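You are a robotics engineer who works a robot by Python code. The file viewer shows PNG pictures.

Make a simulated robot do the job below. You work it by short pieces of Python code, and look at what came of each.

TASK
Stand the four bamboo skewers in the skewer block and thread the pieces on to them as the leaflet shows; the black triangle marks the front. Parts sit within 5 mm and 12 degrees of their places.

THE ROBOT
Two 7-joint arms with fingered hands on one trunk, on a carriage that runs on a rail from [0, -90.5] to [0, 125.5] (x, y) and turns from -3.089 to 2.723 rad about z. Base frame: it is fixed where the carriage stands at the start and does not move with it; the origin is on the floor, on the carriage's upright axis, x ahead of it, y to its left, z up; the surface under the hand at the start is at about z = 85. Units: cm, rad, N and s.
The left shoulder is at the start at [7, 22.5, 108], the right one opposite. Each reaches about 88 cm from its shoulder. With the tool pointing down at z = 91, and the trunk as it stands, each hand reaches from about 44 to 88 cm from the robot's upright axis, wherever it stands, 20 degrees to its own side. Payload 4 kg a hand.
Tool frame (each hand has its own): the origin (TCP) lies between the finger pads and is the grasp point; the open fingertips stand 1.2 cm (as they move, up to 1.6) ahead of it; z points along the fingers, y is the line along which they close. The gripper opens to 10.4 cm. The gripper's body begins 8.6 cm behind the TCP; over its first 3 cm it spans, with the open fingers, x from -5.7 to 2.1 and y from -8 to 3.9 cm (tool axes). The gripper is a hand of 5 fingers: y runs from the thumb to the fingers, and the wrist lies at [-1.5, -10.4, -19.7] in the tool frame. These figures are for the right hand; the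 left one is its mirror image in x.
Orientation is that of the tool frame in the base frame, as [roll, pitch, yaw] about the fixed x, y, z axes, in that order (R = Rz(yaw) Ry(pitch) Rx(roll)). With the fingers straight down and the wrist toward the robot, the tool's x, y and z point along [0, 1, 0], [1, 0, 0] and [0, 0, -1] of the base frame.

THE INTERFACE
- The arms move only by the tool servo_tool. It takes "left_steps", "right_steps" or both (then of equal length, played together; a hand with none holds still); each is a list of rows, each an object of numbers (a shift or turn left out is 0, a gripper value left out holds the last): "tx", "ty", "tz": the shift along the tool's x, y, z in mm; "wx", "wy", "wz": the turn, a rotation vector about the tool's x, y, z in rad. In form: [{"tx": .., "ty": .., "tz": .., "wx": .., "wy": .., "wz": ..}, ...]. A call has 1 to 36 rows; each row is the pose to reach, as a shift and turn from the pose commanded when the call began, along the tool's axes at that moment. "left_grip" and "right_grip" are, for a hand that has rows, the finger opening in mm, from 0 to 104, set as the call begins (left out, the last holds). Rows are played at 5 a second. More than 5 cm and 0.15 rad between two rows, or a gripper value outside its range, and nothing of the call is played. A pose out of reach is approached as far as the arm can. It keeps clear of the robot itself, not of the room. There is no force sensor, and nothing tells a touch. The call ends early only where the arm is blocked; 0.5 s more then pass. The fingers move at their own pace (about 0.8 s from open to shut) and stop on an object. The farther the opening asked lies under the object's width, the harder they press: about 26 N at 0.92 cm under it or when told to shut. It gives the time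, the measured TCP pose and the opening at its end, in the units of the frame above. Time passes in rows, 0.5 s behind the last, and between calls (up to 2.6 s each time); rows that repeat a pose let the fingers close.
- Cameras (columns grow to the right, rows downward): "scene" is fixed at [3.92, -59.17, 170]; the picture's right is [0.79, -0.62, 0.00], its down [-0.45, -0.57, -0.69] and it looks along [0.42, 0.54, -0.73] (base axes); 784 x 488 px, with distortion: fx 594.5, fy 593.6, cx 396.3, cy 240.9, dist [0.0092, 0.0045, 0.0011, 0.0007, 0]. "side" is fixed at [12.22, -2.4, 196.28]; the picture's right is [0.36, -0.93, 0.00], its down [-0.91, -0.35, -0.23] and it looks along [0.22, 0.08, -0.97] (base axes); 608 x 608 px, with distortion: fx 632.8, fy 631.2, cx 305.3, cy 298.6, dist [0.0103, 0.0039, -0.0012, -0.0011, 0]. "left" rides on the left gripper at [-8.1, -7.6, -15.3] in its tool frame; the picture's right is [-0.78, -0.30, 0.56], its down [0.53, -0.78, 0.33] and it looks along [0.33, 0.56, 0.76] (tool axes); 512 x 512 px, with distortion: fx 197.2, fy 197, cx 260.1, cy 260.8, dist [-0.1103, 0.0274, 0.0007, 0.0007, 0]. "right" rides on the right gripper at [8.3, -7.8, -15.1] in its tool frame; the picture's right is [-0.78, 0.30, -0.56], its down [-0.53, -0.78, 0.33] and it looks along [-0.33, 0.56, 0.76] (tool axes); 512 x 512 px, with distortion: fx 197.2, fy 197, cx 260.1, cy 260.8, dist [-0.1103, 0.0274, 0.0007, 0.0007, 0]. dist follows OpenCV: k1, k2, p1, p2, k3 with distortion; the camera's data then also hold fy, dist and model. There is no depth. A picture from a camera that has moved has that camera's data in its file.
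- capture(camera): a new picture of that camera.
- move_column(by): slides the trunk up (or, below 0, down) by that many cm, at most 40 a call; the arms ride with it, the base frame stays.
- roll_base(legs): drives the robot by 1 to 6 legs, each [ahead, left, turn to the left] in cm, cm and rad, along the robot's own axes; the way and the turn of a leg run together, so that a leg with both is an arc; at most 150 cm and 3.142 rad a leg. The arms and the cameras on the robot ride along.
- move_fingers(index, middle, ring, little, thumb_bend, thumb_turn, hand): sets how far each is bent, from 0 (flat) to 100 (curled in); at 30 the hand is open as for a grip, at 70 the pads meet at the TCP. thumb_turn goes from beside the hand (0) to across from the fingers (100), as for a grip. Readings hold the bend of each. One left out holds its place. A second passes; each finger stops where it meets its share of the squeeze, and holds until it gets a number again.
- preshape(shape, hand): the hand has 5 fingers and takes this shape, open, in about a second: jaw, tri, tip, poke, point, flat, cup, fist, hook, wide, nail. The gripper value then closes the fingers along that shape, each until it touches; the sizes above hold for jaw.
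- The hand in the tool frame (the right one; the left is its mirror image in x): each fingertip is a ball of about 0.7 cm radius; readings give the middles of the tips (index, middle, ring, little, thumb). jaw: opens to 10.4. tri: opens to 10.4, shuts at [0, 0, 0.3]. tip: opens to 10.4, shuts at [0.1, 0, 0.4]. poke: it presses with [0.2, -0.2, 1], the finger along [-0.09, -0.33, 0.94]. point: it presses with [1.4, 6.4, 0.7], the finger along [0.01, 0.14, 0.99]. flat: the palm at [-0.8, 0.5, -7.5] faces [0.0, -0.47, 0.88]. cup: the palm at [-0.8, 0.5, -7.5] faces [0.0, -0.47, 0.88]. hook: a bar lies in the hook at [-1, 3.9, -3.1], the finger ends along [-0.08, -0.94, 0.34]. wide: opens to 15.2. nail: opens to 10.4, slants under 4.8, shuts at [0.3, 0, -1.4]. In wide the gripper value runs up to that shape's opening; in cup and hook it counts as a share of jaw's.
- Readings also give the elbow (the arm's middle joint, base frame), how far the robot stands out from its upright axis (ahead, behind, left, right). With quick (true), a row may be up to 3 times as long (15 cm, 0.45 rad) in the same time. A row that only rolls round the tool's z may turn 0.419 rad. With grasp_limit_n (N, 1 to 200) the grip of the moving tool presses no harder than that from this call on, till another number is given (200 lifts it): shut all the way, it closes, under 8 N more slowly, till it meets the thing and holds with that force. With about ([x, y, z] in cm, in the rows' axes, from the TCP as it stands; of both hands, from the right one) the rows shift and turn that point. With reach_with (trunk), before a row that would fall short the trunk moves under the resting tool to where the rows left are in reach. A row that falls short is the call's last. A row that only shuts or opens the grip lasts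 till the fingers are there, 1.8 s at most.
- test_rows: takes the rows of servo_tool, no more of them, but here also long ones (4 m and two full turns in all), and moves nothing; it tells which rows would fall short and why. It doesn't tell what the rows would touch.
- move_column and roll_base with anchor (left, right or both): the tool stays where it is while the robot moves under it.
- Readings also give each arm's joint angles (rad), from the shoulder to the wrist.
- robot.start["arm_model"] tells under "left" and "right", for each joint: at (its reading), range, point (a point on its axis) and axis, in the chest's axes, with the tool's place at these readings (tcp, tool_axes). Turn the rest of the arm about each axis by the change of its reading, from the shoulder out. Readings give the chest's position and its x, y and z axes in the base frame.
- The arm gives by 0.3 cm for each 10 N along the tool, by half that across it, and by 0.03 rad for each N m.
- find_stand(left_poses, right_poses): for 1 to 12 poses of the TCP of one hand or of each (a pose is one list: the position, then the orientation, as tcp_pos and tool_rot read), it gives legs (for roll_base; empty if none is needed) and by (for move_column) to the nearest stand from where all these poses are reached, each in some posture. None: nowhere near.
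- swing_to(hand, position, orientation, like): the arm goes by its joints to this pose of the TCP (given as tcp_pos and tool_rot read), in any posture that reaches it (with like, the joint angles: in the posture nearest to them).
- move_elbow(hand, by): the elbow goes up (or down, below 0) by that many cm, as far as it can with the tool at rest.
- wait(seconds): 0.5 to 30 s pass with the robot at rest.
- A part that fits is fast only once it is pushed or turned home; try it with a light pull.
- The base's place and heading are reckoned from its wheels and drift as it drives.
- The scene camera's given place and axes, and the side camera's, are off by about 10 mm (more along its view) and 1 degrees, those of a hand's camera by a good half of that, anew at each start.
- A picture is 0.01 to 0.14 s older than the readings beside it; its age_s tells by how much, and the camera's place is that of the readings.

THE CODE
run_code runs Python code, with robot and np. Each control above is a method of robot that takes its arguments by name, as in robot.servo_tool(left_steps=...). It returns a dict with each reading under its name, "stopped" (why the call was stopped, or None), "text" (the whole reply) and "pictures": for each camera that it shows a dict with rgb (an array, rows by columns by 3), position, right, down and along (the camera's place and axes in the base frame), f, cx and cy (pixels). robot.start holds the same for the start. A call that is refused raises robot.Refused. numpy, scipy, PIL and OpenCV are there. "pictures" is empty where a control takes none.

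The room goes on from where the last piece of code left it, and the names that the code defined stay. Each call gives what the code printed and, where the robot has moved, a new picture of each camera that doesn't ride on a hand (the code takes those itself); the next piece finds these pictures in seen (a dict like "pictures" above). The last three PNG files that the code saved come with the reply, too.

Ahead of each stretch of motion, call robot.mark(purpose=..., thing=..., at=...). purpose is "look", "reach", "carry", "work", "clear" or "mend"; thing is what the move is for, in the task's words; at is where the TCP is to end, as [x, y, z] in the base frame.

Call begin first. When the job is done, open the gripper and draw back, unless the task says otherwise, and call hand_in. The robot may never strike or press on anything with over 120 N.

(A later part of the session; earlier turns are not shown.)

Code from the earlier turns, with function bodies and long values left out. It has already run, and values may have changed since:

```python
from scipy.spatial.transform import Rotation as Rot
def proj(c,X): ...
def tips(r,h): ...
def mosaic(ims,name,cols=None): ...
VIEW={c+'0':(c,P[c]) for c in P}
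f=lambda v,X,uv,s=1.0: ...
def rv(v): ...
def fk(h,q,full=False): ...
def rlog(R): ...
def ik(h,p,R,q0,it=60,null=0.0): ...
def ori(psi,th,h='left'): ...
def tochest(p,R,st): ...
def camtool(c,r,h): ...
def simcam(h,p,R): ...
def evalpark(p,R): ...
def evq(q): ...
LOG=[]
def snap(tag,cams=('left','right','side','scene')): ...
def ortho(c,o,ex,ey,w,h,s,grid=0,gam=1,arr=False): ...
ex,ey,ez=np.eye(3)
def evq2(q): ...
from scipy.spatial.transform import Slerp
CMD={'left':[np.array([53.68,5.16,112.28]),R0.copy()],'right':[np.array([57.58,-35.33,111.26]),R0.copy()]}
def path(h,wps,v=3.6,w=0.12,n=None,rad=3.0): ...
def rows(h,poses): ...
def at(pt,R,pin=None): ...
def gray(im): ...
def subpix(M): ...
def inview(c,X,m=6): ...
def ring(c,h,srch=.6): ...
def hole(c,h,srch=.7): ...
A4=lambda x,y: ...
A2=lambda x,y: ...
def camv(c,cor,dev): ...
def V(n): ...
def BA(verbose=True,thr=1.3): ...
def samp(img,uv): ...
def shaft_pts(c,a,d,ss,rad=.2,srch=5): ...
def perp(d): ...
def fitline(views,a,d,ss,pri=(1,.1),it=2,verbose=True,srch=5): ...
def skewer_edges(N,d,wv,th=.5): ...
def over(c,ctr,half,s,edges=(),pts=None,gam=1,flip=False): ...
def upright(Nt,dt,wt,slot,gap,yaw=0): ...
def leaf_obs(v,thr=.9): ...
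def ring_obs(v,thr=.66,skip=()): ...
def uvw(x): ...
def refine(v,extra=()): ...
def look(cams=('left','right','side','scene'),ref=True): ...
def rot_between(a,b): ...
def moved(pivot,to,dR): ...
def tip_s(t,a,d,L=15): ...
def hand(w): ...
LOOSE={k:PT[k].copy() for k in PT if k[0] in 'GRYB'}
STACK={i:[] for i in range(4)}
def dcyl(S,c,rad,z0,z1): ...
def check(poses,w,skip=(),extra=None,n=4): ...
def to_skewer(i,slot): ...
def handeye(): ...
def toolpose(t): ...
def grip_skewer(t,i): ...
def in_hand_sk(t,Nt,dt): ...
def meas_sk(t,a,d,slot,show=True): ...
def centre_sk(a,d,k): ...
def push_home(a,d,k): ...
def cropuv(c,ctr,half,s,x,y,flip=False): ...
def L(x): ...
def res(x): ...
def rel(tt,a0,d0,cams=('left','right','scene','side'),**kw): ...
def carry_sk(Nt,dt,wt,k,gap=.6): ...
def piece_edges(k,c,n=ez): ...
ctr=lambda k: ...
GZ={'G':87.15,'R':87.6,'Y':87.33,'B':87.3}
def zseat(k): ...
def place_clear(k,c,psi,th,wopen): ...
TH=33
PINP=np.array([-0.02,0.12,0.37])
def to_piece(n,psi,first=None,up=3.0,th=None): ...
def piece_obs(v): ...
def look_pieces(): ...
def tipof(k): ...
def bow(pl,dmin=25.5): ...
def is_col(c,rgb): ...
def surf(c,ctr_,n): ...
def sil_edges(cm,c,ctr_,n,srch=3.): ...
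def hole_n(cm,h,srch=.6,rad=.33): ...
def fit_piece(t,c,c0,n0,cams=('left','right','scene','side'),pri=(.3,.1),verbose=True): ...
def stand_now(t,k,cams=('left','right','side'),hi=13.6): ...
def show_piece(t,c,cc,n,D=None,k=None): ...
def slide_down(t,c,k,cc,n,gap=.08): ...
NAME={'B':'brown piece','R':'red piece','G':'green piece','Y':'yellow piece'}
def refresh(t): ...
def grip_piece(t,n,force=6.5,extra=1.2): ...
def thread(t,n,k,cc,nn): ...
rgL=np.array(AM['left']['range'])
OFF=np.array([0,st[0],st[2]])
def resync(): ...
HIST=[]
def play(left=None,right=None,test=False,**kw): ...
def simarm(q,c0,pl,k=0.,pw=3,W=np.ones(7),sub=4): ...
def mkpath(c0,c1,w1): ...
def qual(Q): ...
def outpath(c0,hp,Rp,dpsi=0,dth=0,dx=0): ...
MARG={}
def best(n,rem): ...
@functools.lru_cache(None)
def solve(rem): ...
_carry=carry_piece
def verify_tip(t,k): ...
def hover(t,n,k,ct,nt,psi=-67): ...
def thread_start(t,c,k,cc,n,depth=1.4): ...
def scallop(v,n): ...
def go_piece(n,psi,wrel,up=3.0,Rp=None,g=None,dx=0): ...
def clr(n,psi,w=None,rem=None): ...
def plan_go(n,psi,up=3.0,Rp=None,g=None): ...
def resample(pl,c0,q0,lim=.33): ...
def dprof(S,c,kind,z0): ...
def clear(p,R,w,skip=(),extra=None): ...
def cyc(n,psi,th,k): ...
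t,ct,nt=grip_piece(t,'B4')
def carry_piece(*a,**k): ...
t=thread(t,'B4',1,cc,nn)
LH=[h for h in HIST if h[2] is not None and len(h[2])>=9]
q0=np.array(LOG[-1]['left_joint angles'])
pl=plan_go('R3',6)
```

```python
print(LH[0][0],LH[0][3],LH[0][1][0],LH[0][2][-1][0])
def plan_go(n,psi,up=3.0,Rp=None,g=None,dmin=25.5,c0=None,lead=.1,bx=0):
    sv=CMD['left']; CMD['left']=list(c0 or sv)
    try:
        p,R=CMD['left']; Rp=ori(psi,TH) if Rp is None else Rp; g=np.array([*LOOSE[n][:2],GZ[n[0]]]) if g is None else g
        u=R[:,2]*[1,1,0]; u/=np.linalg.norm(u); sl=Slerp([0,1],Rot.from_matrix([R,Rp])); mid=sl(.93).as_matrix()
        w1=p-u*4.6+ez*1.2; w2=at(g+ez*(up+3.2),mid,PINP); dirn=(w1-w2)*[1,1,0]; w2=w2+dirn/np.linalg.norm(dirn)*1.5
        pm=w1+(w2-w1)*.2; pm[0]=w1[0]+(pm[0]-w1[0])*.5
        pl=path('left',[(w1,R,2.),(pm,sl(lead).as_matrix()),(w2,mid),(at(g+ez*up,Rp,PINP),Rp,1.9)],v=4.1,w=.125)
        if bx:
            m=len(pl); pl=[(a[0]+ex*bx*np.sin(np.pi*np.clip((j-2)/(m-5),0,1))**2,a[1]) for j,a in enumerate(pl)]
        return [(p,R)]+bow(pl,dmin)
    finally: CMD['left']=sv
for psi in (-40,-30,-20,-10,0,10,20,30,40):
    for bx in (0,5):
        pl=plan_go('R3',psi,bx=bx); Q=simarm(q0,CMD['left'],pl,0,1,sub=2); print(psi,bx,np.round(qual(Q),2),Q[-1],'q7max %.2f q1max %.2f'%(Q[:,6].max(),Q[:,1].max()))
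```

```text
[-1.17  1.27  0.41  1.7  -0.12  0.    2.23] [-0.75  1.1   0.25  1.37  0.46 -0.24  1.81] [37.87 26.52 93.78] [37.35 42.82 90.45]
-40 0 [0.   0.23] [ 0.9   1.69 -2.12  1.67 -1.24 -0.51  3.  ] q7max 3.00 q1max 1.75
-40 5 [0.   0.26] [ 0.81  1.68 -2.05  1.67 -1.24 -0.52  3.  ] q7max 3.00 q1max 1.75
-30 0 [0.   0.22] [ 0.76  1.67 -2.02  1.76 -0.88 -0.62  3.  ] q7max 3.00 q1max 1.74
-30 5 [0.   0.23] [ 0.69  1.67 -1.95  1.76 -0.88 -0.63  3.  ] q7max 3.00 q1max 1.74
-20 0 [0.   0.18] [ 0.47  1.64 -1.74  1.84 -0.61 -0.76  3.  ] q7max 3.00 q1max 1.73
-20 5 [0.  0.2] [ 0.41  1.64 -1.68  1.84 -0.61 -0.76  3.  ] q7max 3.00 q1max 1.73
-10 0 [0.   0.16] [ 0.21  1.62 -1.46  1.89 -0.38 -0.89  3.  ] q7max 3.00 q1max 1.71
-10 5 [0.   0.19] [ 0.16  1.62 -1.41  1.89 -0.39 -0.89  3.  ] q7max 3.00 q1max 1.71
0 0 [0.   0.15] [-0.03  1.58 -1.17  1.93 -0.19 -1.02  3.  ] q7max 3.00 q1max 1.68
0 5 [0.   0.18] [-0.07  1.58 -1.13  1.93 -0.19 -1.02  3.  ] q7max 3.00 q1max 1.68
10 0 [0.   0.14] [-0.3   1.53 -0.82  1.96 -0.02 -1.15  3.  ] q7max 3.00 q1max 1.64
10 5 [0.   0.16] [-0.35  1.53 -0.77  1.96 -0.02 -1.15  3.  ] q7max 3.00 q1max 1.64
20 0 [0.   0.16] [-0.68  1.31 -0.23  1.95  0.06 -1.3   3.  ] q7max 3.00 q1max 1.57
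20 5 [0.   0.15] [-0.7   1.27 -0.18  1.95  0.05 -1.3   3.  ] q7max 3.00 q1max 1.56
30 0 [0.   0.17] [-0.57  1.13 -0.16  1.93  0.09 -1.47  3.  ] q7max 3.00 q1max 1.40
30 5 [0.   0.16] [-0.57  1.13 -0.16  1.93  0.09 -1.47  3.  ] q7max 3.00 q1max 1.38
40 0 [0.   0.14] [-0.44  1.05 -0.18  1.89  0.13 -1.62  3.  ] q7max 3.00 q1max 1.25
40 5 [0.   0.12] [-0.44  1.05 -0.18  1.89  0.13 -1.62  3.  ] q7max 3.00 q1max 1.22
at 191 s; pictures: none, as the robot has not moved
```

```python
def sim2(q,c0,pl,sub=2):
    q=np.array(q,float); prev=c0; out=[]; er=0; lo=np.minimum(rgL[:,0],q); hi=np.maximum(rgL[:,1],q)
    for p,R in pl:
        for f_ in np.arange(1,sub+1)/sub:
            pp=prev[0]+(p-prev[0])*f_-OFF; RR=rv(rlog(R@prev[1].T)*f_)@prev[1]
            for it in range(3):
                t_,Rt,pts,axs=fk('left',q,True); e=np.concatenate([(pp-t_)/30,rlog(RR@Rt.T)]); J=np.vstack([np.cross(axs,t_-pts).T/30,axs.T])
                free=np.ones(7,bool); dq=np.zeros(7)
                for _ in range(3):
                    Jf=J*free; d=Jf.T@np.linalg.solve(Jf@Jf.T+1e-4*np.eye(6),e-J@(dq*~free)); dq=np.where(free,d,dq)
                    bad=free&((q+dq>hi)|(q+dq<lo))
                    if not bad.any(): break
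                    dq=np.where(bad,np.clip(q+dq,lo,hi)-q,dq); free&=~bad
                q=np.clip(q+dq,lo,hi)
        t_,Rt=fk('left',q,True)[:2]; er=max(er,np.linalg.norm(pp-t_)+20*np.linalg.norm(rlog(RR@Rt.T)))
        prev=(p,R); out.append(q.copy())
    return np.array(out),er
def q2(Q,er):
    m=np.minimum(Q-rgL[:,0],rgL[:,1]-Q); m[:,3]+=.3; m[:,1]+=.1
    return 'marg %.2f(j%d) q7 %.2f q2max %.2f step %.2f err %.2f'%(m[:,:6].min(),m[:,:6].min(0).argmin()+1,Q[:,6].max(),Q[:,1].max(),np.abs(np.diff(Q,axis=0)).max(),er)
print([round(np.abs(sim2(h[0],h[1],h[2])[0][-1]-h[3]).max(),2) for h in LH])
def cycle(q,c0,n,psi,k,z,verbose=True,Rp=None,g=None):
    Rp=ori(psi,TH) if Rp is None else Rp; g=np.array([*LOOSE[n][:2],GZ[n[0]]]) if g is None else g
    pl=plan_go(n,psi,c0=c0,Rp=Rp,g=g); pg=at(g,Rp,PINP); pl=pl+[(pg+ez*1.5,Rp),(pg,Rp)]; Q,e1=sim2(q,c0,pl)
    sv=CMD['left']; CMD['left']=[pg,Rp]
    R=ori(-67,TH); pt=tipof(k)+ez*2-R@PINP; sl=Slerp([0,1],Rot.from_matrix([Rp,R])); dirn=(pg-pt)*[1,1,0]; dirn/=np.linalg.norm(dirn)
    pb=bow(path('left',[(pg+ez*4.5,Rp,2.3),(pt+dirn*6+ez*1.7,sl(.95).as_matrix()),(pt,R,2.)],v=3.9,w=.12)); CMD['left']=sv
    pb=pb+[(pt*[1,1,0]+ez*zz,R) for zz in np.linspace(pt[2],z,6)[1:]]
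    Q3,e2=sim2(Q[-1],(pg,Rp),pb)
    if verbose: print(n,psi,'go:',q2(Q,e1),Q[-1],'| back:',q2(Q3,e2),Q3[-1])
    return Q3[-1],pb[-1]
for psi in (10,20,30,40): cycle(q0,CMD['left'],'R3',psi,2,95)
print()
q,c0=q0,CMD['left']
for n,psi,k,z in [('R3',30,2,95),('G4',25,3,95.5),('G1',-10,0,98),('Y2',-50,1,98.7),('B2',40,2,98),('R2',0,3,97.8),('Y3',-32,0,100.3),('G3',-30,1,101),('B3',-20,2,100.5),('R1',-10,3,100.6)]:
    q,c0=cycle(q,c0,n,psi,k,z)
```

```text
[np.float64(0.6), np.float64(0.01), np.float64(0.01), np.float64(0.01), np.float64(0.01), np.float64(0.01), np.float64(0.06), np.float64(0.02), np.float64(0.01), np.float64(0.04), np.float64(0.08), np.float64(0.0)]
R3 10 go: marg 0.00(j1) q7 3.00 q2max 1.46 step 0.52 err 0.00 [-0.76  1.15 -0.12  1.87 -0.13 -1.11  2.94] | back: marg 0.13(j1) q7 2.99 q2max 1.34 step 0.14 err 0.00 [ 0.29  0.42 -1.07  2.01 -0.21 -1.25  1.8 ]
R3 20 go: marg 0.19(j1) q7 3.00 q2max 1.40 step 0.40 err 0.00 [-0.62  1.11 -0.19  1.86 -0.04 -1.27  2.96] | back: marg 0.30(j6) q7 3.00 q2max 1.26 step 0.12 err 0.00 [ 0.3   0.43 -1.09  2.01 -0.21 -1.25  1.82]
R3 30 go: marg 0.41(j1) q7 3.00 q2max 1.30 step 0.21 err 0.00 [-0.5   1.05 -0.23  1.84  0.02 -1.43  2.98] | back: marg 0.29(j6) q7 2.99 q2max 1.18 step 0.11 err 0.00 [ 0.33  0.44 -1.11  2.01 -0.2  -1.26  1.84]
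R3 40 go: marg 0.38(j6) q7 3.00 q2max 1.22 step 0.16 err 0.00 [-0.39  0.99 -0.24  1.81  0.07 -1.57  3.  ] | back: marg 0.24(j6) q7 3.00 q2max 1.10 step 0.11 err 0.00 [ 0.35  0.45 -1.14  2.01 -0.2  -1.26  1.87]

R3 30 go: marg 0.41(j1) q7 3.00 q2max 1.30 step 0.21 err 0.00 [-0.5   1.05 -0.23  1.84  0.02 -1.43  2.98] | back: marg 0.29(j6) q7 2.99 q2max 1.18 step 0.11 err 0.00 [ 0.33  0.44 -1.11  2.01 -0.2  -1.26  1.84]
G4 25 go: marg 0.46(j6) q7 2.95 q2max 1.19 step 0.10 err 0.00 [-0.22  1.03 -0.49  1.83  0.   -1.5   2.95] | back: marg 0.39(j4) q7 2.95 q2max 1.13 step 0.11 err 0.00 [ 0.41  0.53 -1.06  1.96 -0.06 -1.16  1.81]
G1 -10 go: marg 0.71(j4) q7 2.31 q2max 1.31 step 0.13 err 0.00 [ 0.36  1.05 -0.76  0.9   0.38 -0.4   2.07] | back: marg 0.08(j6) q7 2.49 q2max 1.41 step 0.17 err 0.00 [ 0.4   0.26 -1.42  2.09 -0.35 -1.59  2.02]
Y2 -50 go: marg 0.40(j6) q7 2.84 q2max 1.49 step 0.14 err 0.00 [ 0.17  1.28 -0.93  1.38 -0.56 -0.1   2.84] | back: marg 0.21(j6) q7 2.83 q2max 1.48 step 0.14 err 0.00 [ 0.66  0.4  -1.52  2.11 -0.13 -1.54  2.18]
B2 40 go: marg 0.41(j6) q7 3.00 q2max 1.29 step 0.28 err 0.00 [-0.12  1.04 -0.46  1.64  0.17 -1.53  3.  ] | back: marg 0.26(j6) q7 3.00 q2max 1.17 step 0.11 err 0.00 [ 0.44  0.48 -1.19  2.08 -0.13 -1.35  1.9 ]
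R2 0 go: marg 0.00(j3) q7 3.00 q2max 1.66 step 1.10 err 5.29 [ 1.57  1.54 -2.57  1.67  0.15 -0.73  3.  ] | back: marg 0.00(j3) q7 3.00 q2max 1.63 step 0.10 err 4.69 [ 1.45  0.46 -2.25  2.01  0.15 -1.15  2.82]
Y3 -32 go: marg 0.00(j3) q7 3.00 q2max 1.60 step 1.51 err 6.18 [-0.34  1.31 -0.47  1.42 -0.45 -0.26  2.89] | back: marg 0.00(j1) q7 3.00 q2max 2.57 step 0.41 err 22.41 [-1.15  2.57  0.67  2.5   0.28 -0.92  3.  ]
G3 -30 go: marg 0.00(j1) q7 3.00 q2max 2.57 step 0.27 err 22.40 [-0.47  1.24 -0.32  1.61 -0.27 -0.45  2.64] | back: marg 0.22(j6) q7 2.82 q2max 1.50 step 0.14 err 0.00 [ 0.32  0.3  -1.15  2.16 -0.27 -1.52  1.78]
B3 -20 go: marg 0.42(j4) q7 2.81 q2max 1.45 step 0.13 err 0.00 [-0.2   1.26 -0.67  1.79 -0.22 -0.83  2.78] | back: marg 0.34(j6) q7 2.79 q2max 1.40 step 0.11 err 0.00 [ 0.43  0.45 -1.13  2.13 -0.11 -1.41  1.84]
R1 -10 go: marg 0.48(j4) q7 3.00 q2max 1.61 step 0.30 err 0.05 [ 0.14  1.38 -1.03  1.33 -0.12 -0.47  3.  ] | back: marg 0.45(j4) q7 3.00 q2max 1.59 step 0.11 err 0.00 [ 0.6   0.59 -1.18  2.07  0.06 -1.29  1.91]
at 191 s; pictures: none, as the robot has not moved
```

```python
def okq(Q,er,mm=.1):
    m=np.minimum(Q-rgL[:,0],rgL[:,1]-Q); m[:,3]+=.3; m[:,1]+=.1
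    return m[:,:6].min()>mm and er<.05 and np.abs(np.diff(Q,axis=0)).max()<.42
def go_piece(n,psi,wrel,up=3.0,Rp=None,g=None,**kw):
    Rp=ori(psi,TH) if Rp is None else Rp; g=np.array([*LOOSE[n][:2],GZ[n[0]]]) if g is None else g
    pl=plan_go(n,psi,up,Rp,g,**kw)
    c0_,c1=check(pl[:4],wrel,n=3),check(pl[4:],wrel,n=3); tx=play(pl,test=True); Q,er=sim2(LOG[-1]['left_joint angles'],CMD['left'],pl)
    print(len(pl),c0_,c1,tx.split('\n')[0][:300],q2(Q,er),Q[-1])
    assert c0_[0][1][0]>-.05 and c1[0][1][0]>.35 and tx.startswith('every') and okq(Q,er)
    robot.mark(purpose='reach',thing=NAME[n[0]],at=list(at(g,Rp,PINP).round(1)))
    r=play(pl,left_grip=round(wrel*10)); return look_pieces()
def carry_piece(*a,**k):
    pl=_carry(*a,**k); Q,er=sim2(LOG[-1]['left_joint angles'],CMD['left'],pl); print('model:',q2(Q,er),Q[-1]); assert okq(Q,er,.04); return pl
t=go_piece('R3',30,3.7); print(refresh(t))
t,ct,nt=grip_piece(t,'R3',extra=1.4); print(ct,nt)
```

```text
21 [('S1', (0.3, 0)), ('S2', (0.79, 1)), ('S0', (0.93, 0))] [('R3', (1.52, 16)), ('G4', (3.26, 16)), ('table', (3.85, 16))] every row is in reach marg 0.41(j1) q7 3.00 q2max 1.30 step 0.21 err 0.00 [-0.58  1.12 -0.15  1.93  0.08 -1.47  2.99]
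t 196.4 left n 21 at [31.15 30.6  90.89] err [ 0.15 -0.03 -0.01] mrad [-0. -2. -5.] open 3.76 q [-0.58  0.81  0.09  1.93 -0.1  -1.47  2.66]
['G4']
delta [-0.43  0.14 -3.05]
[('table', (0.79, 2)), ('G4', (2.54, 2)), ('B2', (3.76, 2))]
t 197.4 left n 3 at [30.69 30.62 87.81] err [ 0.12 -0.16 -0.04] mrad [-0. -2. -6.] open 3.76 q [-0.55  0.72  0.08  1.85 -0.18 -1.39  2.63]
t 199.0 left n 1 at [30.72 30.6  87.83] err [ 0.15 -0.18 -0.02] mrad [-0. -2. -6.] open 1.64 q [-0.55  0.72  0.08  1.85 -0.18 -1.39  2.63]
[[0.01, 1.4, 0.3], [-0.01, -1.84, 0.35]] dist 3.24
fit [('left', 32, [0.4, -0.1]), ('side', 0, [0.1, -0.1]), ('scene', 0, None)] shift [ 0.09 -0.09  0.12]
on mat: moved [ 0.15 -0.2   0.12] tilt [-0.88  2.67]
[-0.04 -0.08  0.41] [-0.55  0.05 -0.83]
at 199 s; pictures: scene, side, b.png
```

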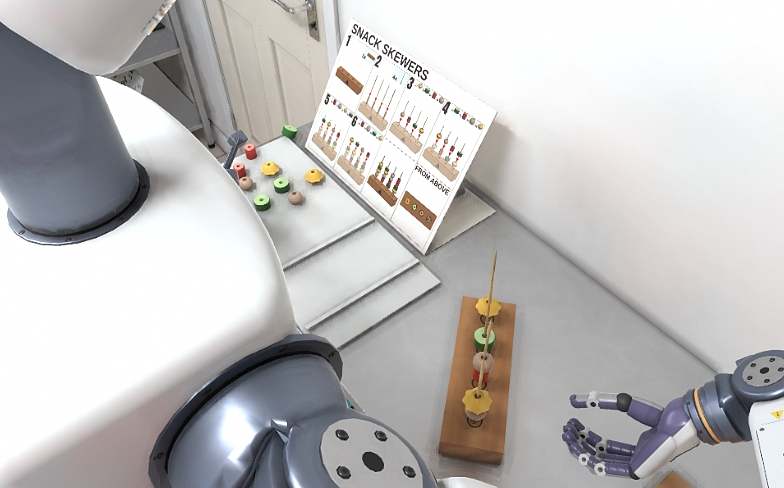

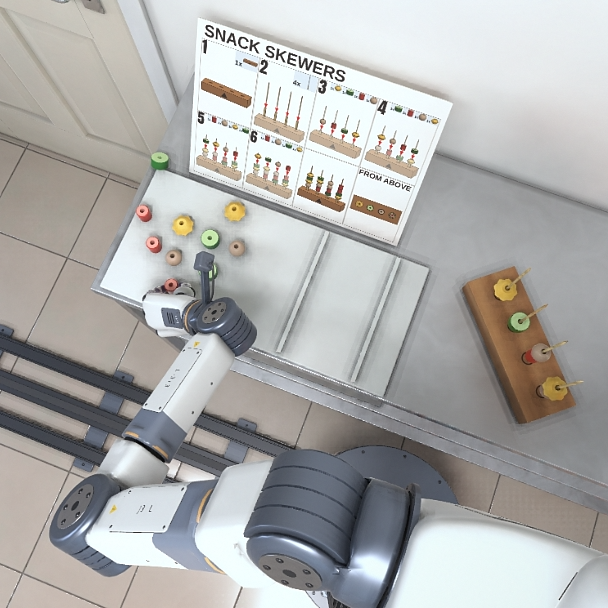

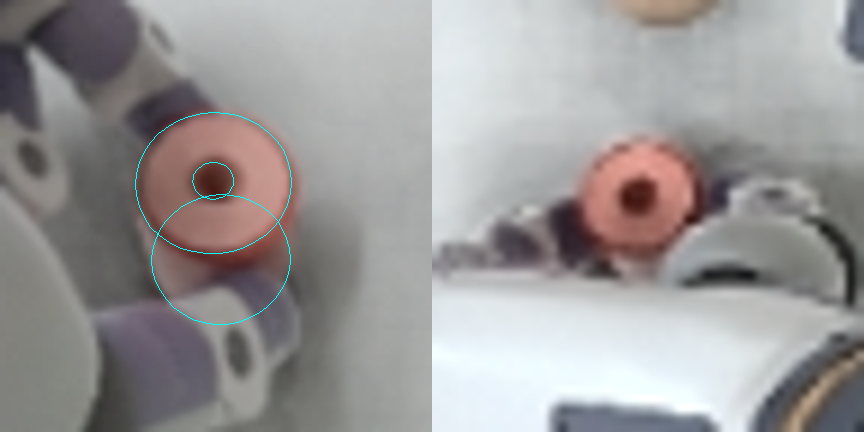

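```python
t,cc,nn=hover(t,'R3',2,ct,nt); print(refresh(t))
```

```text
skewer lean [-1.45  0.07] foot [-0.06 -0.01  2.  ]
22 step 3.9 [('S2', (0.65, 21)), ('table', (0.87, 0)), ('B2', (3.05, 0))] [('S2', (2.03, 17)), ('S3', (3.43, 17))] every row is in reach
model: marg 0.33(j6) q7 2.62 q2max 0.83 step 0.10 err 0.00 [ 0.38  0.31 -0.91  2.29 -0.11 -1.62  1.57]
t 203.9 left n 22 at [ 45.12 -27.55 109.23] err [-0.1  -0.03  0.06] mrad [-6.  2.  2.] open 1.63 q [ 0.38  0.3  -0.91  2.29 -0.11 -1.62  1.57]
[[0.01, 1.4, 0.3], [-0.01, -1.84, 0.35]]
fit [('left', 35, [0.2, -0.3]), ('right', 42, None), ('scene', 31, [0.5, -0.6]), ('side', 0, [0.2, -0.4])] shift [ 0.1  -0.03 -0.04]
in hand [-0.07  0.    0.48] [-0.54 -0.   -0.84] shaft px {'right': np.float64(-0.1), 'scene': np.float64(-0.45)} bore mouth - tip [0.23 0.01 0.63] tilt [-1.72 -2.39]
[]
at 204 s; pictures: scene, side, a.png
```

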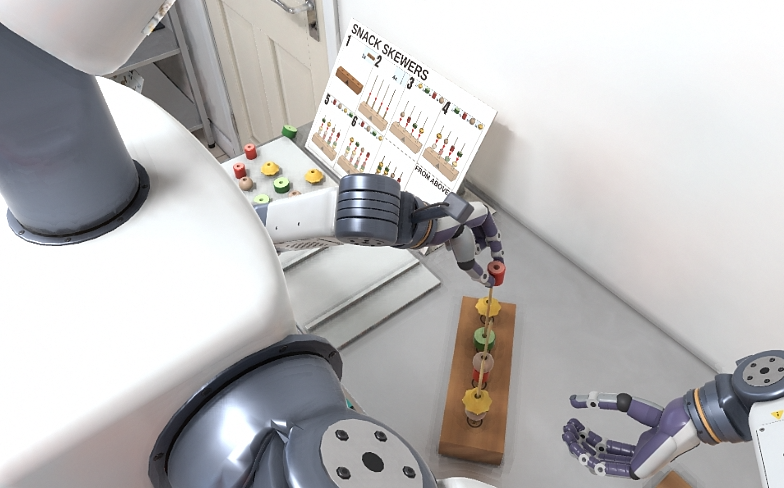

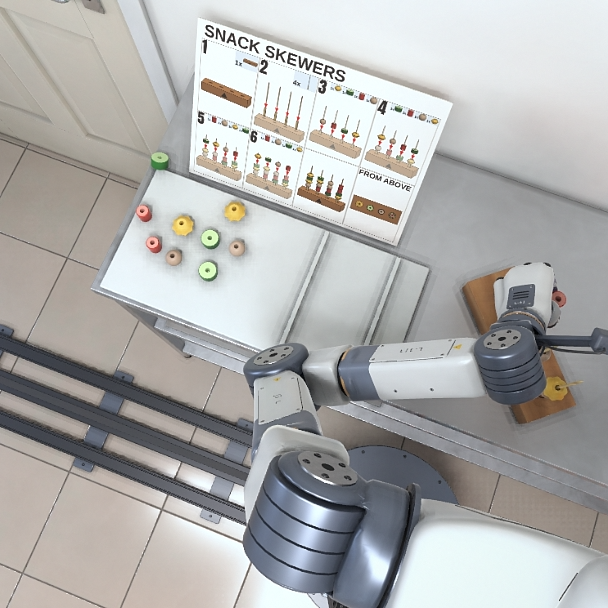

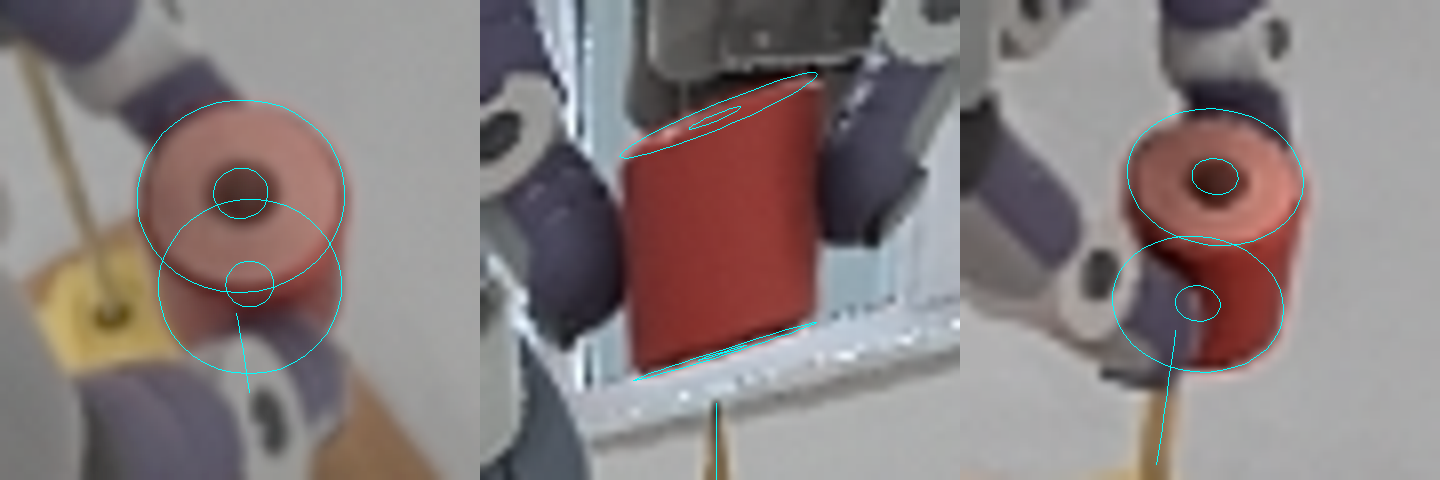

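```python
t=thread(t,'R3',2,cc,nn); print(STACK, refresh(t))
q0=np.array(LOG[-1]['left_joint angles'])
for psi in (-10,0,10,20,30): print(clr('G4',psi)[:2],end=' '); cycle(q0,CMD['left'],'G4',psi,3,95.5)
```

```text
t 205.4 left n 6 at [ 45.29 -27.31 107.1 ] err [ 0.13  0.03 -0.04] mrad [4. 1. 5.] open 1.63 q [ 0.34  0.32 -0.89  2.26 -0.09 -1.57  1.58]
[[0.01, 1.4, 0.3], [-0.01, -1.84, 0.35]]
fit [('left', 33, [0.2, -0.3]), ('right', 40, None), ('scene', 29, [0.2, -0.2]), ('side', 0, [0.1, 0.1])] shift [ 0.03  0.01 -0.02]
moved in hand [0.01 0.03 0.02] turned 0.9 mouth under tip 1.40 centre off shaft [-0.05  0.06] shaft px {'right': np.float64(-0.27), 'scene': np.float64(-0.53)} tilt [-1.53 -1.05]
[('S3', (1.19, 9)), ('S1', (2.06, 9))] every row is in reach
t 207.9 left n 10 at [ 45.48 -27.7   95.46] err [ 0.16 -0.05  0.01] mrad [-3. -3.  5.] open 1.63 q [ 0.2   0.38 -0.95  2.01 -0.22 -1.2   1.7 ]
[[0.01, 1.4, 0.3], [-0.05, -1.89, 0.31]]
fit [('left', 22, None), ('right', 33, None), ('scene', 21, None), ('side', 0, [-0.3, 0.0])] shift [ 0.04 -0.07  0.09]
moved in hand [-0.11  0.01 -0.03] bottom over seat 0.16 centre off shaft [0.05 0.03] tilt [-7.29  3.27]
{0: ['B1', 'Y1'], 1: ['R4', 'B4'], 2: ['G2', 'R3'], 3: ['Y4']} []
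[('B2', 1.04), ('G3', 2.99)] G4 -10 go: marg 0.19(j1) q7 2.84 q2max 1.35 step 0.13 err 0.00 [-0.65  1.15 -0.21  1.84 -0.25 -0.89  2.76] | back: marg 0.32(j1) q7 2.83 q2max 1.34 step 0.13 err 0.00 [ 0.33  0.48 -0.96  1.96 -0.08 -1.15  1.72]
[('B2', 1.13), ('G3', 3.5)] G4 0 go: marg 0.38(j1) q7 2.73 q2max 1.21 step 0.11 err 0.00 [-0.57  1.04 -0.2   1.86 -0.19 -1.07  2.71] | back: marg 0.39(j4) q7 2.72 q2max 1.18 step 0.11 err 0.00 [ 0.32  0.48 -0.95  1.96 -0.08 -1.15  1.71]
[('B2', 1.41), ('B3', 3.1)] G4 10 go: marg 0.52(j1) q7 2.67 q2max 1.07 step 0.10 err 0.00 [-0.49  0.93 -0.18  1.86 -0.17 -1.24  2.67] | back: marg 0.39(j4) q7 2.67 q2max 1.05 step 0.10 err 0.00 [ 0.31  0.47 -0.94  1.96 -0.08 -1.15  1.7 ]
[('B2', 1.84), ('B3', 2.58)] G4 20 go: marg 0.54(j4) q7 2.65 q2max 0.93 step 0.09 err 0.00 [-0.41  0.81 -0.16  1.84 -0.17 -1.4   2.65] | back: marg 0.39(j4) q7 2.65 q2max 0.92 step 0.10 err 0.00 [ 0.3   0.47 -0.93  1.96 -0.08 -1.15  1.68]
[('B3', 2.1), ('B2', 2.27)] G4 30 go: marg 0.40(j6) q7 2.65 q2max 0.83 step 0.09 err 0.00 [-0.32  0.7  -0.13  1.81 -0.21 -1.54  2.65] | back: marg 0.36(j6) q7 2.64 q2max 0.82 step 0.09 err 0.00 [ 0.29  0.46 -0.91  1.96 -0.08 -1.15  1.67]
at 208 s; pictures: scene, side, a.png
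```

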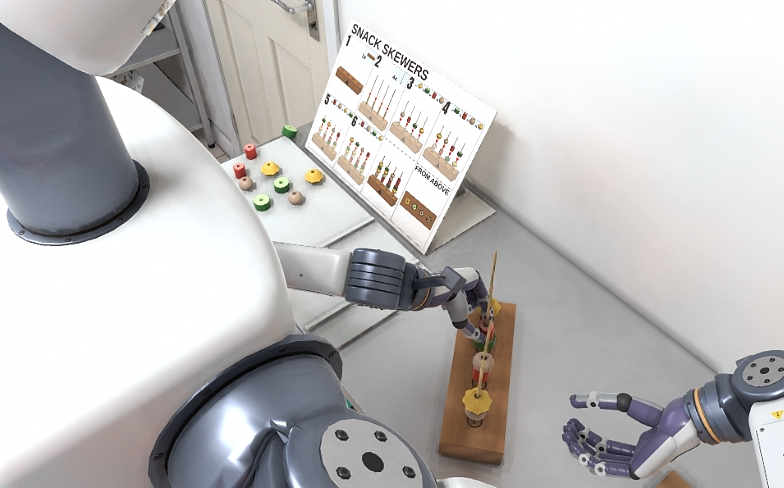

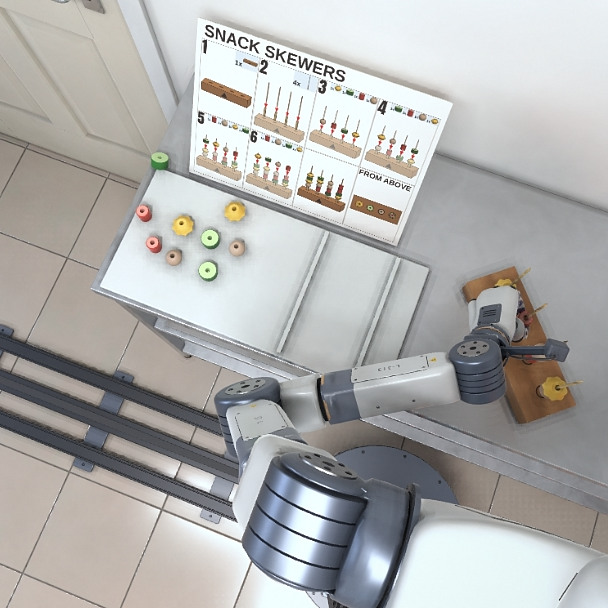

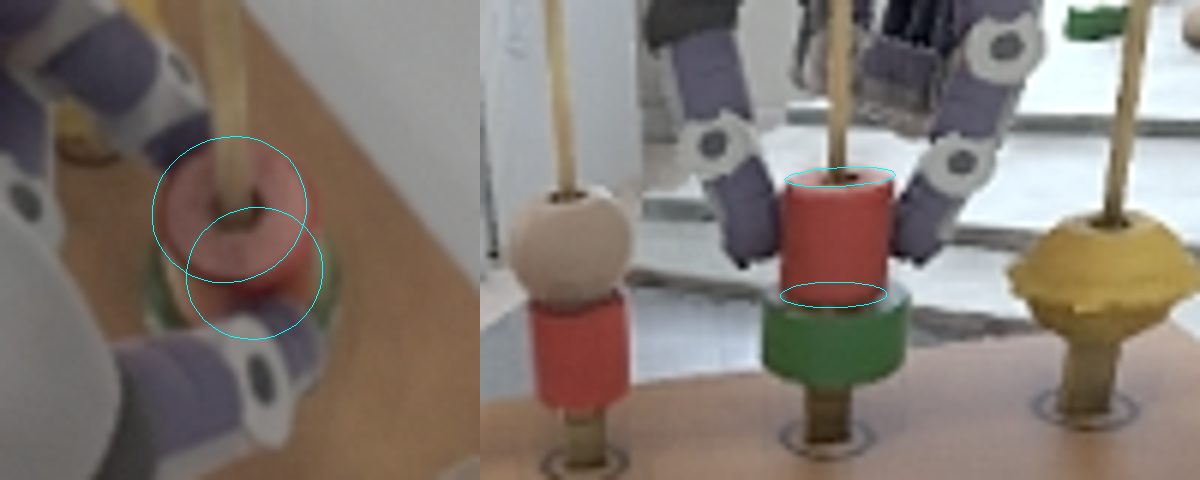

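```python
t=go_piece('G4',5,3.6); print(refresh(t))
t,ct,nt=grip_piece(t,'G4'); print(ct,nt)
```

```text
19 [('S2', (0.63, 0)), ('S3', (1.01, 0)), ('S1', (1.59, 0))] [('G4', (1.76, 14)), ('B2', (2.94, 14)), ('table', (3.4, 14))] every row is in reach marg 0.45(j1) q7 2.69 q2max 1.14 step 0.10 err 0.00 [-0.6   1.05 -0.12  1.96 -0.11 -1.2   2.69]
t 212.8 left n 19 at [36.39 25.85 90.24] err [ 0.32 -0.01 -0.21] mrad [-5. -0.  1.] open 3.61 q [-0.59  0.99 -0.08  1.95 -0.12 -1.19  2.62]
['B3', 'G4']
delta [-0.34  0.1  -2.8 ]
[('table', (0.6, 2)), ('B2', (1.31, 2)), ('B3', (3.72, 2))]
t 213.8 left n 3 at [35.81 25.93 87.6 ] err [ 0.08 -0.03 -0.05] mrad [-5. -0. -1.] open 4.17 q [-0.56  0.89 -0.09  1.87 -0.19 -1.13  2.58]
t 215.2 left n 1 at [35.79 25.91 87.63] err [ 0.06 -0.05 -0.02] mrad [-5. -0. -1.] open 2.78 q [-0.56  0.9  -0.09  1.87 -0.19 -1.13  2.58]
[[-0.1, 1.87, 0.43], [-0.02, -2.34, 0.26]] dist 4.21
fit [('left', 28, [0.0, 0.3]), ('side', 0, None), ('scene', 15, None)] shift [ 0.05  0.14 -0.21]
on mat: moved [ 0.06  0.01 -0.21] tilt [-0.26  0.74]
[0.23 0.14 0.87] [-0.54  0.01 -0.84]
at 215 s; pictures: scene, side, b.png
```

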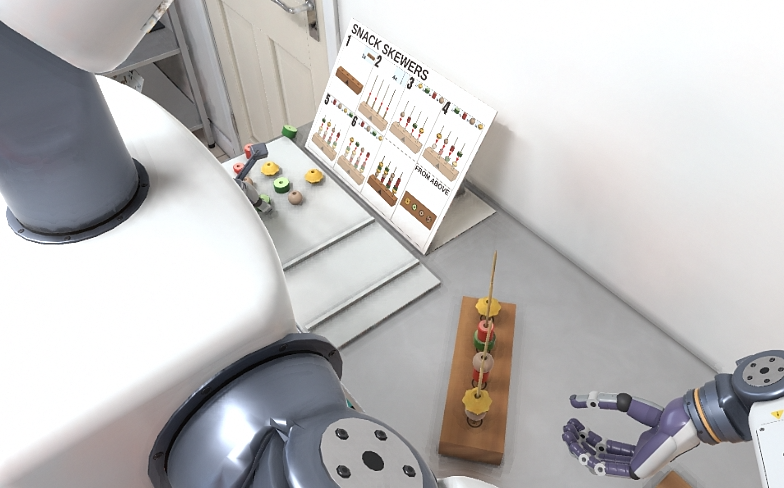

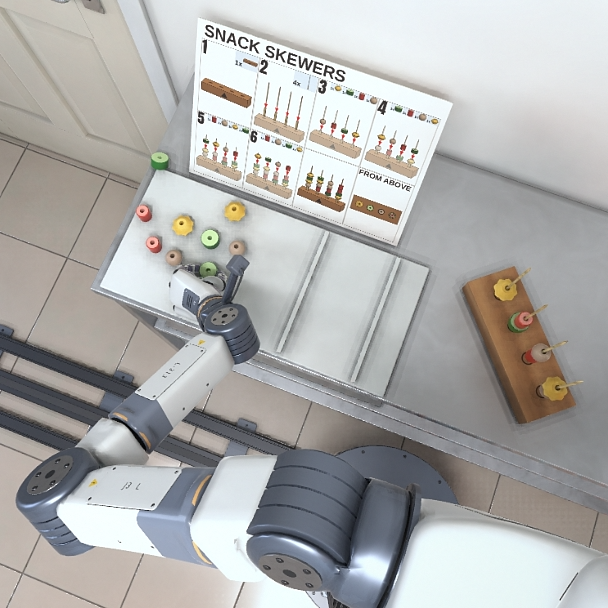

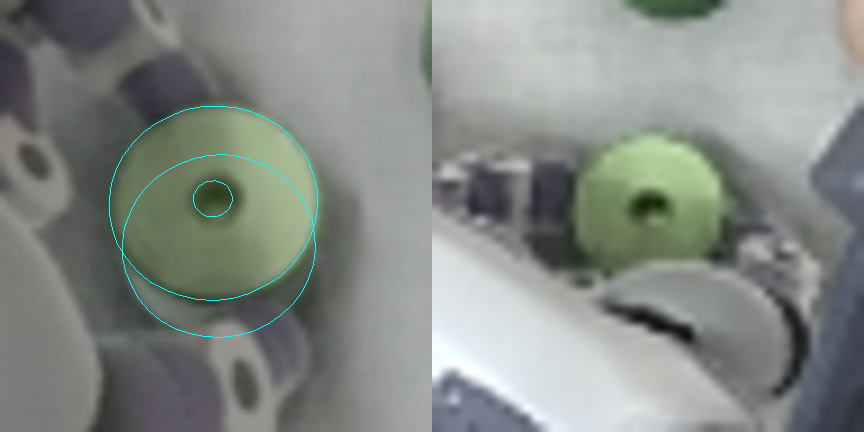

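```python
t,cc,nn=hover(t,'G4',3,ct*[.5,1,.8],nt); print(refresh(t))
```

```text
skewer lean [-1.64  0.09] foot [-0.05 -0.03  2.  ]
20 step 3.7 [('S3', (-0.08, 19)), ('table', (0.11, 0)), ('B2', (1.98, 0))] [('S3', (1.45, 15)), ('table', (4.03, 0))] every row is in reach
model: marg 0.38(j4) q7 2.58 q2max 1.02 step 0.11 err 0.00 [ 0.47  0.43 -0.83  2.21  0.1  -1.54  1.58]
t 219.6 left n 20 at [ 49.84 -23.72 108.98] err [ 0.26  0.01 -0.02] mrad [1. 0. 2.] open 2.64 q [ 0.47  0.42 -0.83  2.21  0.1  -1.54  1.57]
[[-0.06, 1.94, 0.38], [-0.06, -2.32, 0.29]]
fit [('left', 66, [0.5, -0.4]), ('right', 79, None), ('scene', 31, [0.7, -0.3]), ('side', 0, None)] shift [-0.02 -0.11  0.04]
in hand [0.02 0.09 0.71] [-0.55  0.   -0.83] shaft px {'right': np.float64(-0.01), 'scene': np.float64(-0.19)} bore mouth - tip [0.21 0.01 0.7 ] tilt [ 0.77 -0.91]
[]
at 220 s; pictures: scene, side, a.png
```

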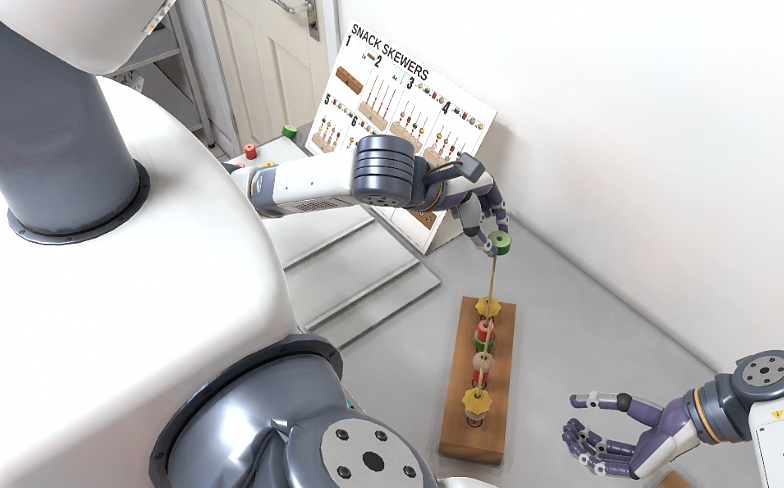

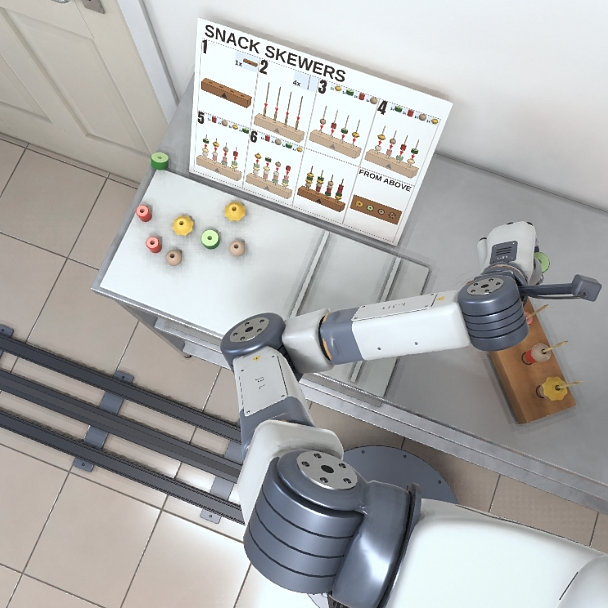

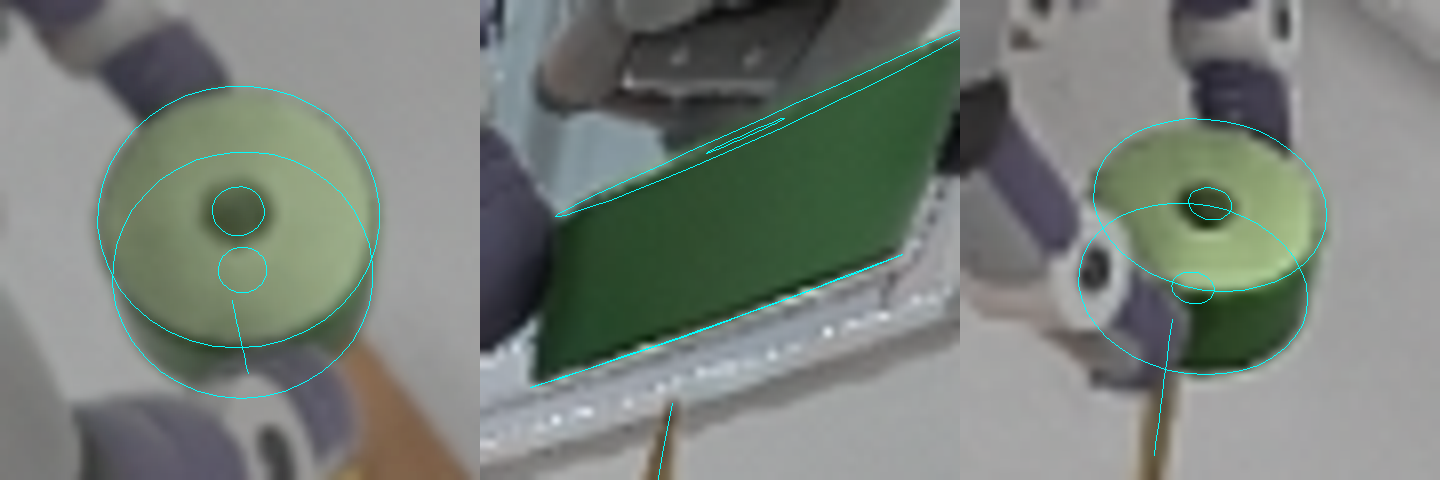

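```python
t=thread(t,'G4',3,cc,nn); print(STACK, refresh(t))
```

```text
t 221.3 left n 6 at [ 49.49 -23.45 106.89] err [0.05 0.09 0.02] mrad [ 1. -1.  2.] open 2.61 q [ 0.4   0.45 -0.82  2.19  0.07 -1.42  1.59]
[[-0.06, 1.94, 0.38], [0.15, -2.31, 0.36]]
fit [('left', 63, [0.3, -0.5]), ('right', 70, None), ('scene', 29, [1.0, -0.1]), ('side', 0, [-0.1, 0.0])] shift [ 0.01  0.06 -0.06]
moved in hand [0.07 0.03 0.02] turned 2.5 mouth under tip 1.46 centre off shaft [-0.11 -0.01] shaft px {'right': np.float64(0.01), 'scene': np.float64(-0.45)} tilt [-4.05 -0.37]
[('S2', (1.75, 8)), ('block', (5.22, 9))] every row is in reach
t 223.8 left n 10 at [ 49.86 -23.85  96.12] err [0.14 0.03 0.05] mrad [-1. -1.  1.] open 2.6 q [ 0.3   0.45 -0.9   1.96 -0.06 -1.16  1.66]
[[-0.06, 1.94, 0.38], [-0.01, -2.23, 0.31]]
fit [('left', 38, None), ('right', 31, None), ('scene', 25, None), ('side', 0, None)] shift [-0.03  0.03  0.03]
moved in hand [ 0.02 -0.01 -0.04] bottom over seat 0.14 centre off shaft [-0.01 -0.01] tilt [-3.24 -3.36]
{0: ['B1', 'Y1'], 1: ['R4', 'B4'], 2: ['G2', 'R3'], 3: ['Y4', 'G4']} []
at 224 s; pictures: scene, side, a.png
```

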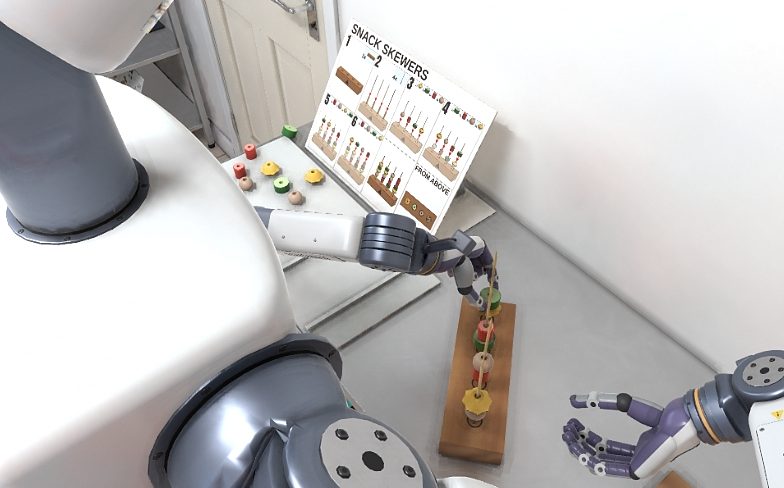

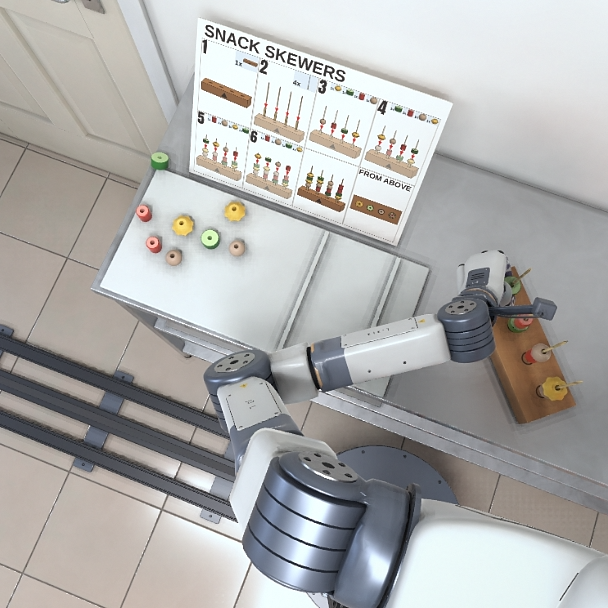

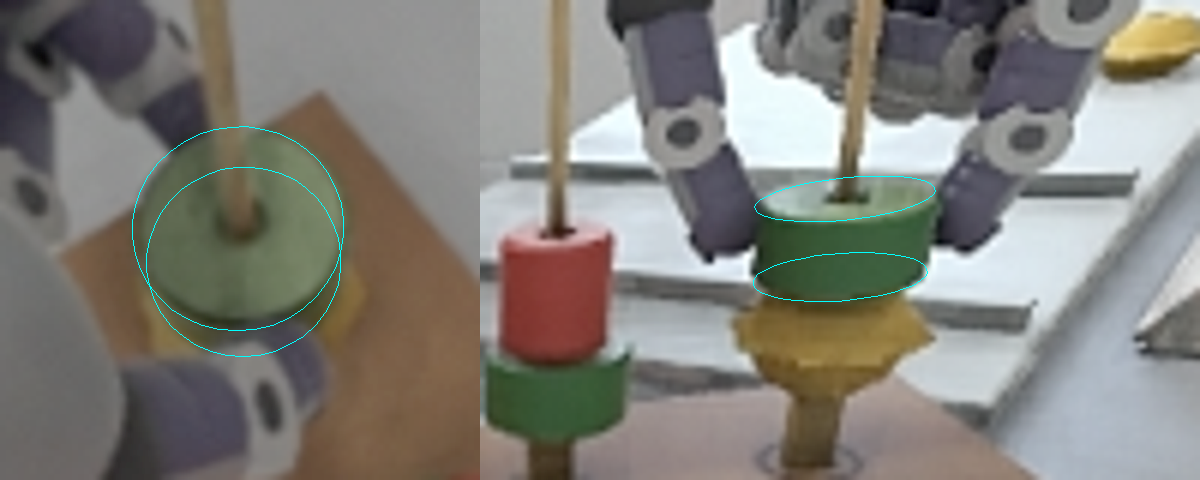

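```python
q0=np.array(LOG[-1]['left_joint angles'])
for psi in range(-60,61,10): print('G3',psi,clr('G3',psi,4.2))
print(LOOSE['G1'])
g1=LOOSE['G1']
mosaic([over(V('side'+t),g1,26,9,[]),over(V('scene'+t),g1,26,9,[])],'a.png')
import glob; print(sorted(glob.glob('*'))[:200])
```

```text
G3 -60 [('Y3', -0.94), ('B2', 0.52), ('R2', 1.32)]
G3 -50 [('Y3', -0.57), ('B2', -0.11), ('R2', 0.89)]
G3 -40 [('B2', -0.4), ('Y3', -0.13), ('R2', 1.14)]
G3 -30 [('B2', -0.78), ('Y3', 0.13), ('B3', 0.87)]
G3 -20 [('B2', -0.83), ('Y3', 0.06), ('B3', 0.44)]
G3 -10 [('B2', -0.15), ('Y3', -0.01), ('B3', 0.13)]
G3 0 [('B3', -0.09), ('Y3', 0.07), ('B2', 0.47)]
G3 10 [('B3', -0.19), ('Y3', 0.32), ('B2', 0.98)]
G3 20 [('B3', -0.14), ('Y3', 0.67), ('B2', 1.27)]
G3 30 [('B3', 0.0), ('Y3', 1.08), ('B2', 1.62)]
G3 40 [('B3', 0.33), ('Y3', 1.52), ('B2', 1.79)]
G3 50 [('B3', 0.79), ('Y2', 1.47), ('B2', 1.85)]
G3 60 [('B3', 0.64), ('Y2', 1.2), ('B2', 2.08)]
[53.69 43.09 87.42]
['a.png', 'b.png', 'c.png', 'now.json', 'pics', 'printed.txt']
at 224 s; pictures: a.png
```

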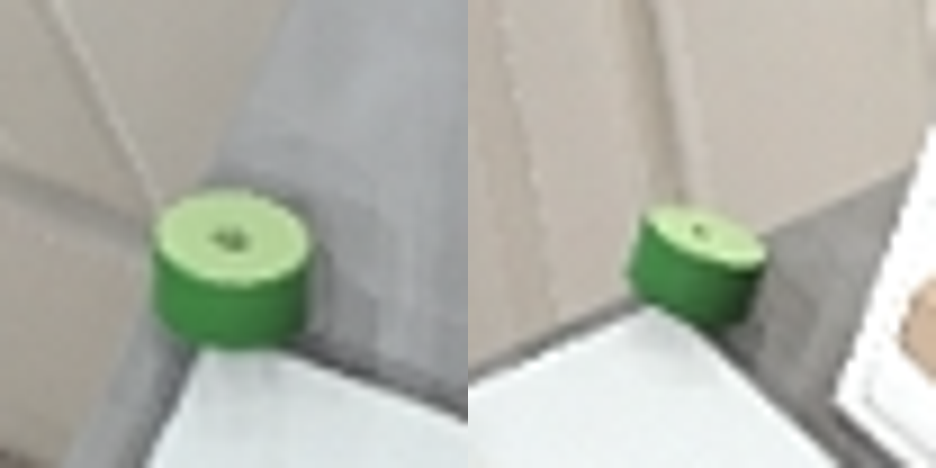

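```python
c_=[]
for k in VIEW:
    if k.startswith('left'):
        cm=V(k); d=g1-cm['position'] if 'position' in cm else None
        u=proj(cm,g1)[0]
        if d is not None and d@cm['along']>0 and (u>15).all() and (u<497).all() and np.linalg.norm(d)<38: c_.append((k,round(np.linalg.norm(d),1),u.round()))
print(c_)
ims=[over(V(k),g1,24,5,[],gam=.8) for k,_,_ in c_[:16]]
from PIL import Image
rows=[np.hstack([np.asarray(i) for i in ims[j:j+6]]+[np.zeros_like(np.asarray(ims[0]))]*(6-len(ims[j:j+6]))) for j in range(0,len(ims),6)]
Image.fromarray(np.vstack(rows)).save('a.png')
```

```text
[('left48', np.float64(37.5), array([282., 183.])), ('left49', np.float64(36.0), array([281., 168.])), ('left58', np.float64(38.0), array([202., 214.])), ('left59', np.float64(29.3), array([352., 242.])), ('left60', np.float64(27.2), array([363., 226.])), ('left69', np.float64(28.3), array([198., 247.])), ('left70', np.float64(26.2), array([191., 229.])), ('left79', np.float64(34.5), array([440., 257.])), ('left80', np.float64(33.0), array([461., 243.])), ('left84', np.float64(36.2), array([339., 193.])), ('left85', np.float64(35.0), array([346., 178.]))]
at 224 s; pictures: a.png
```

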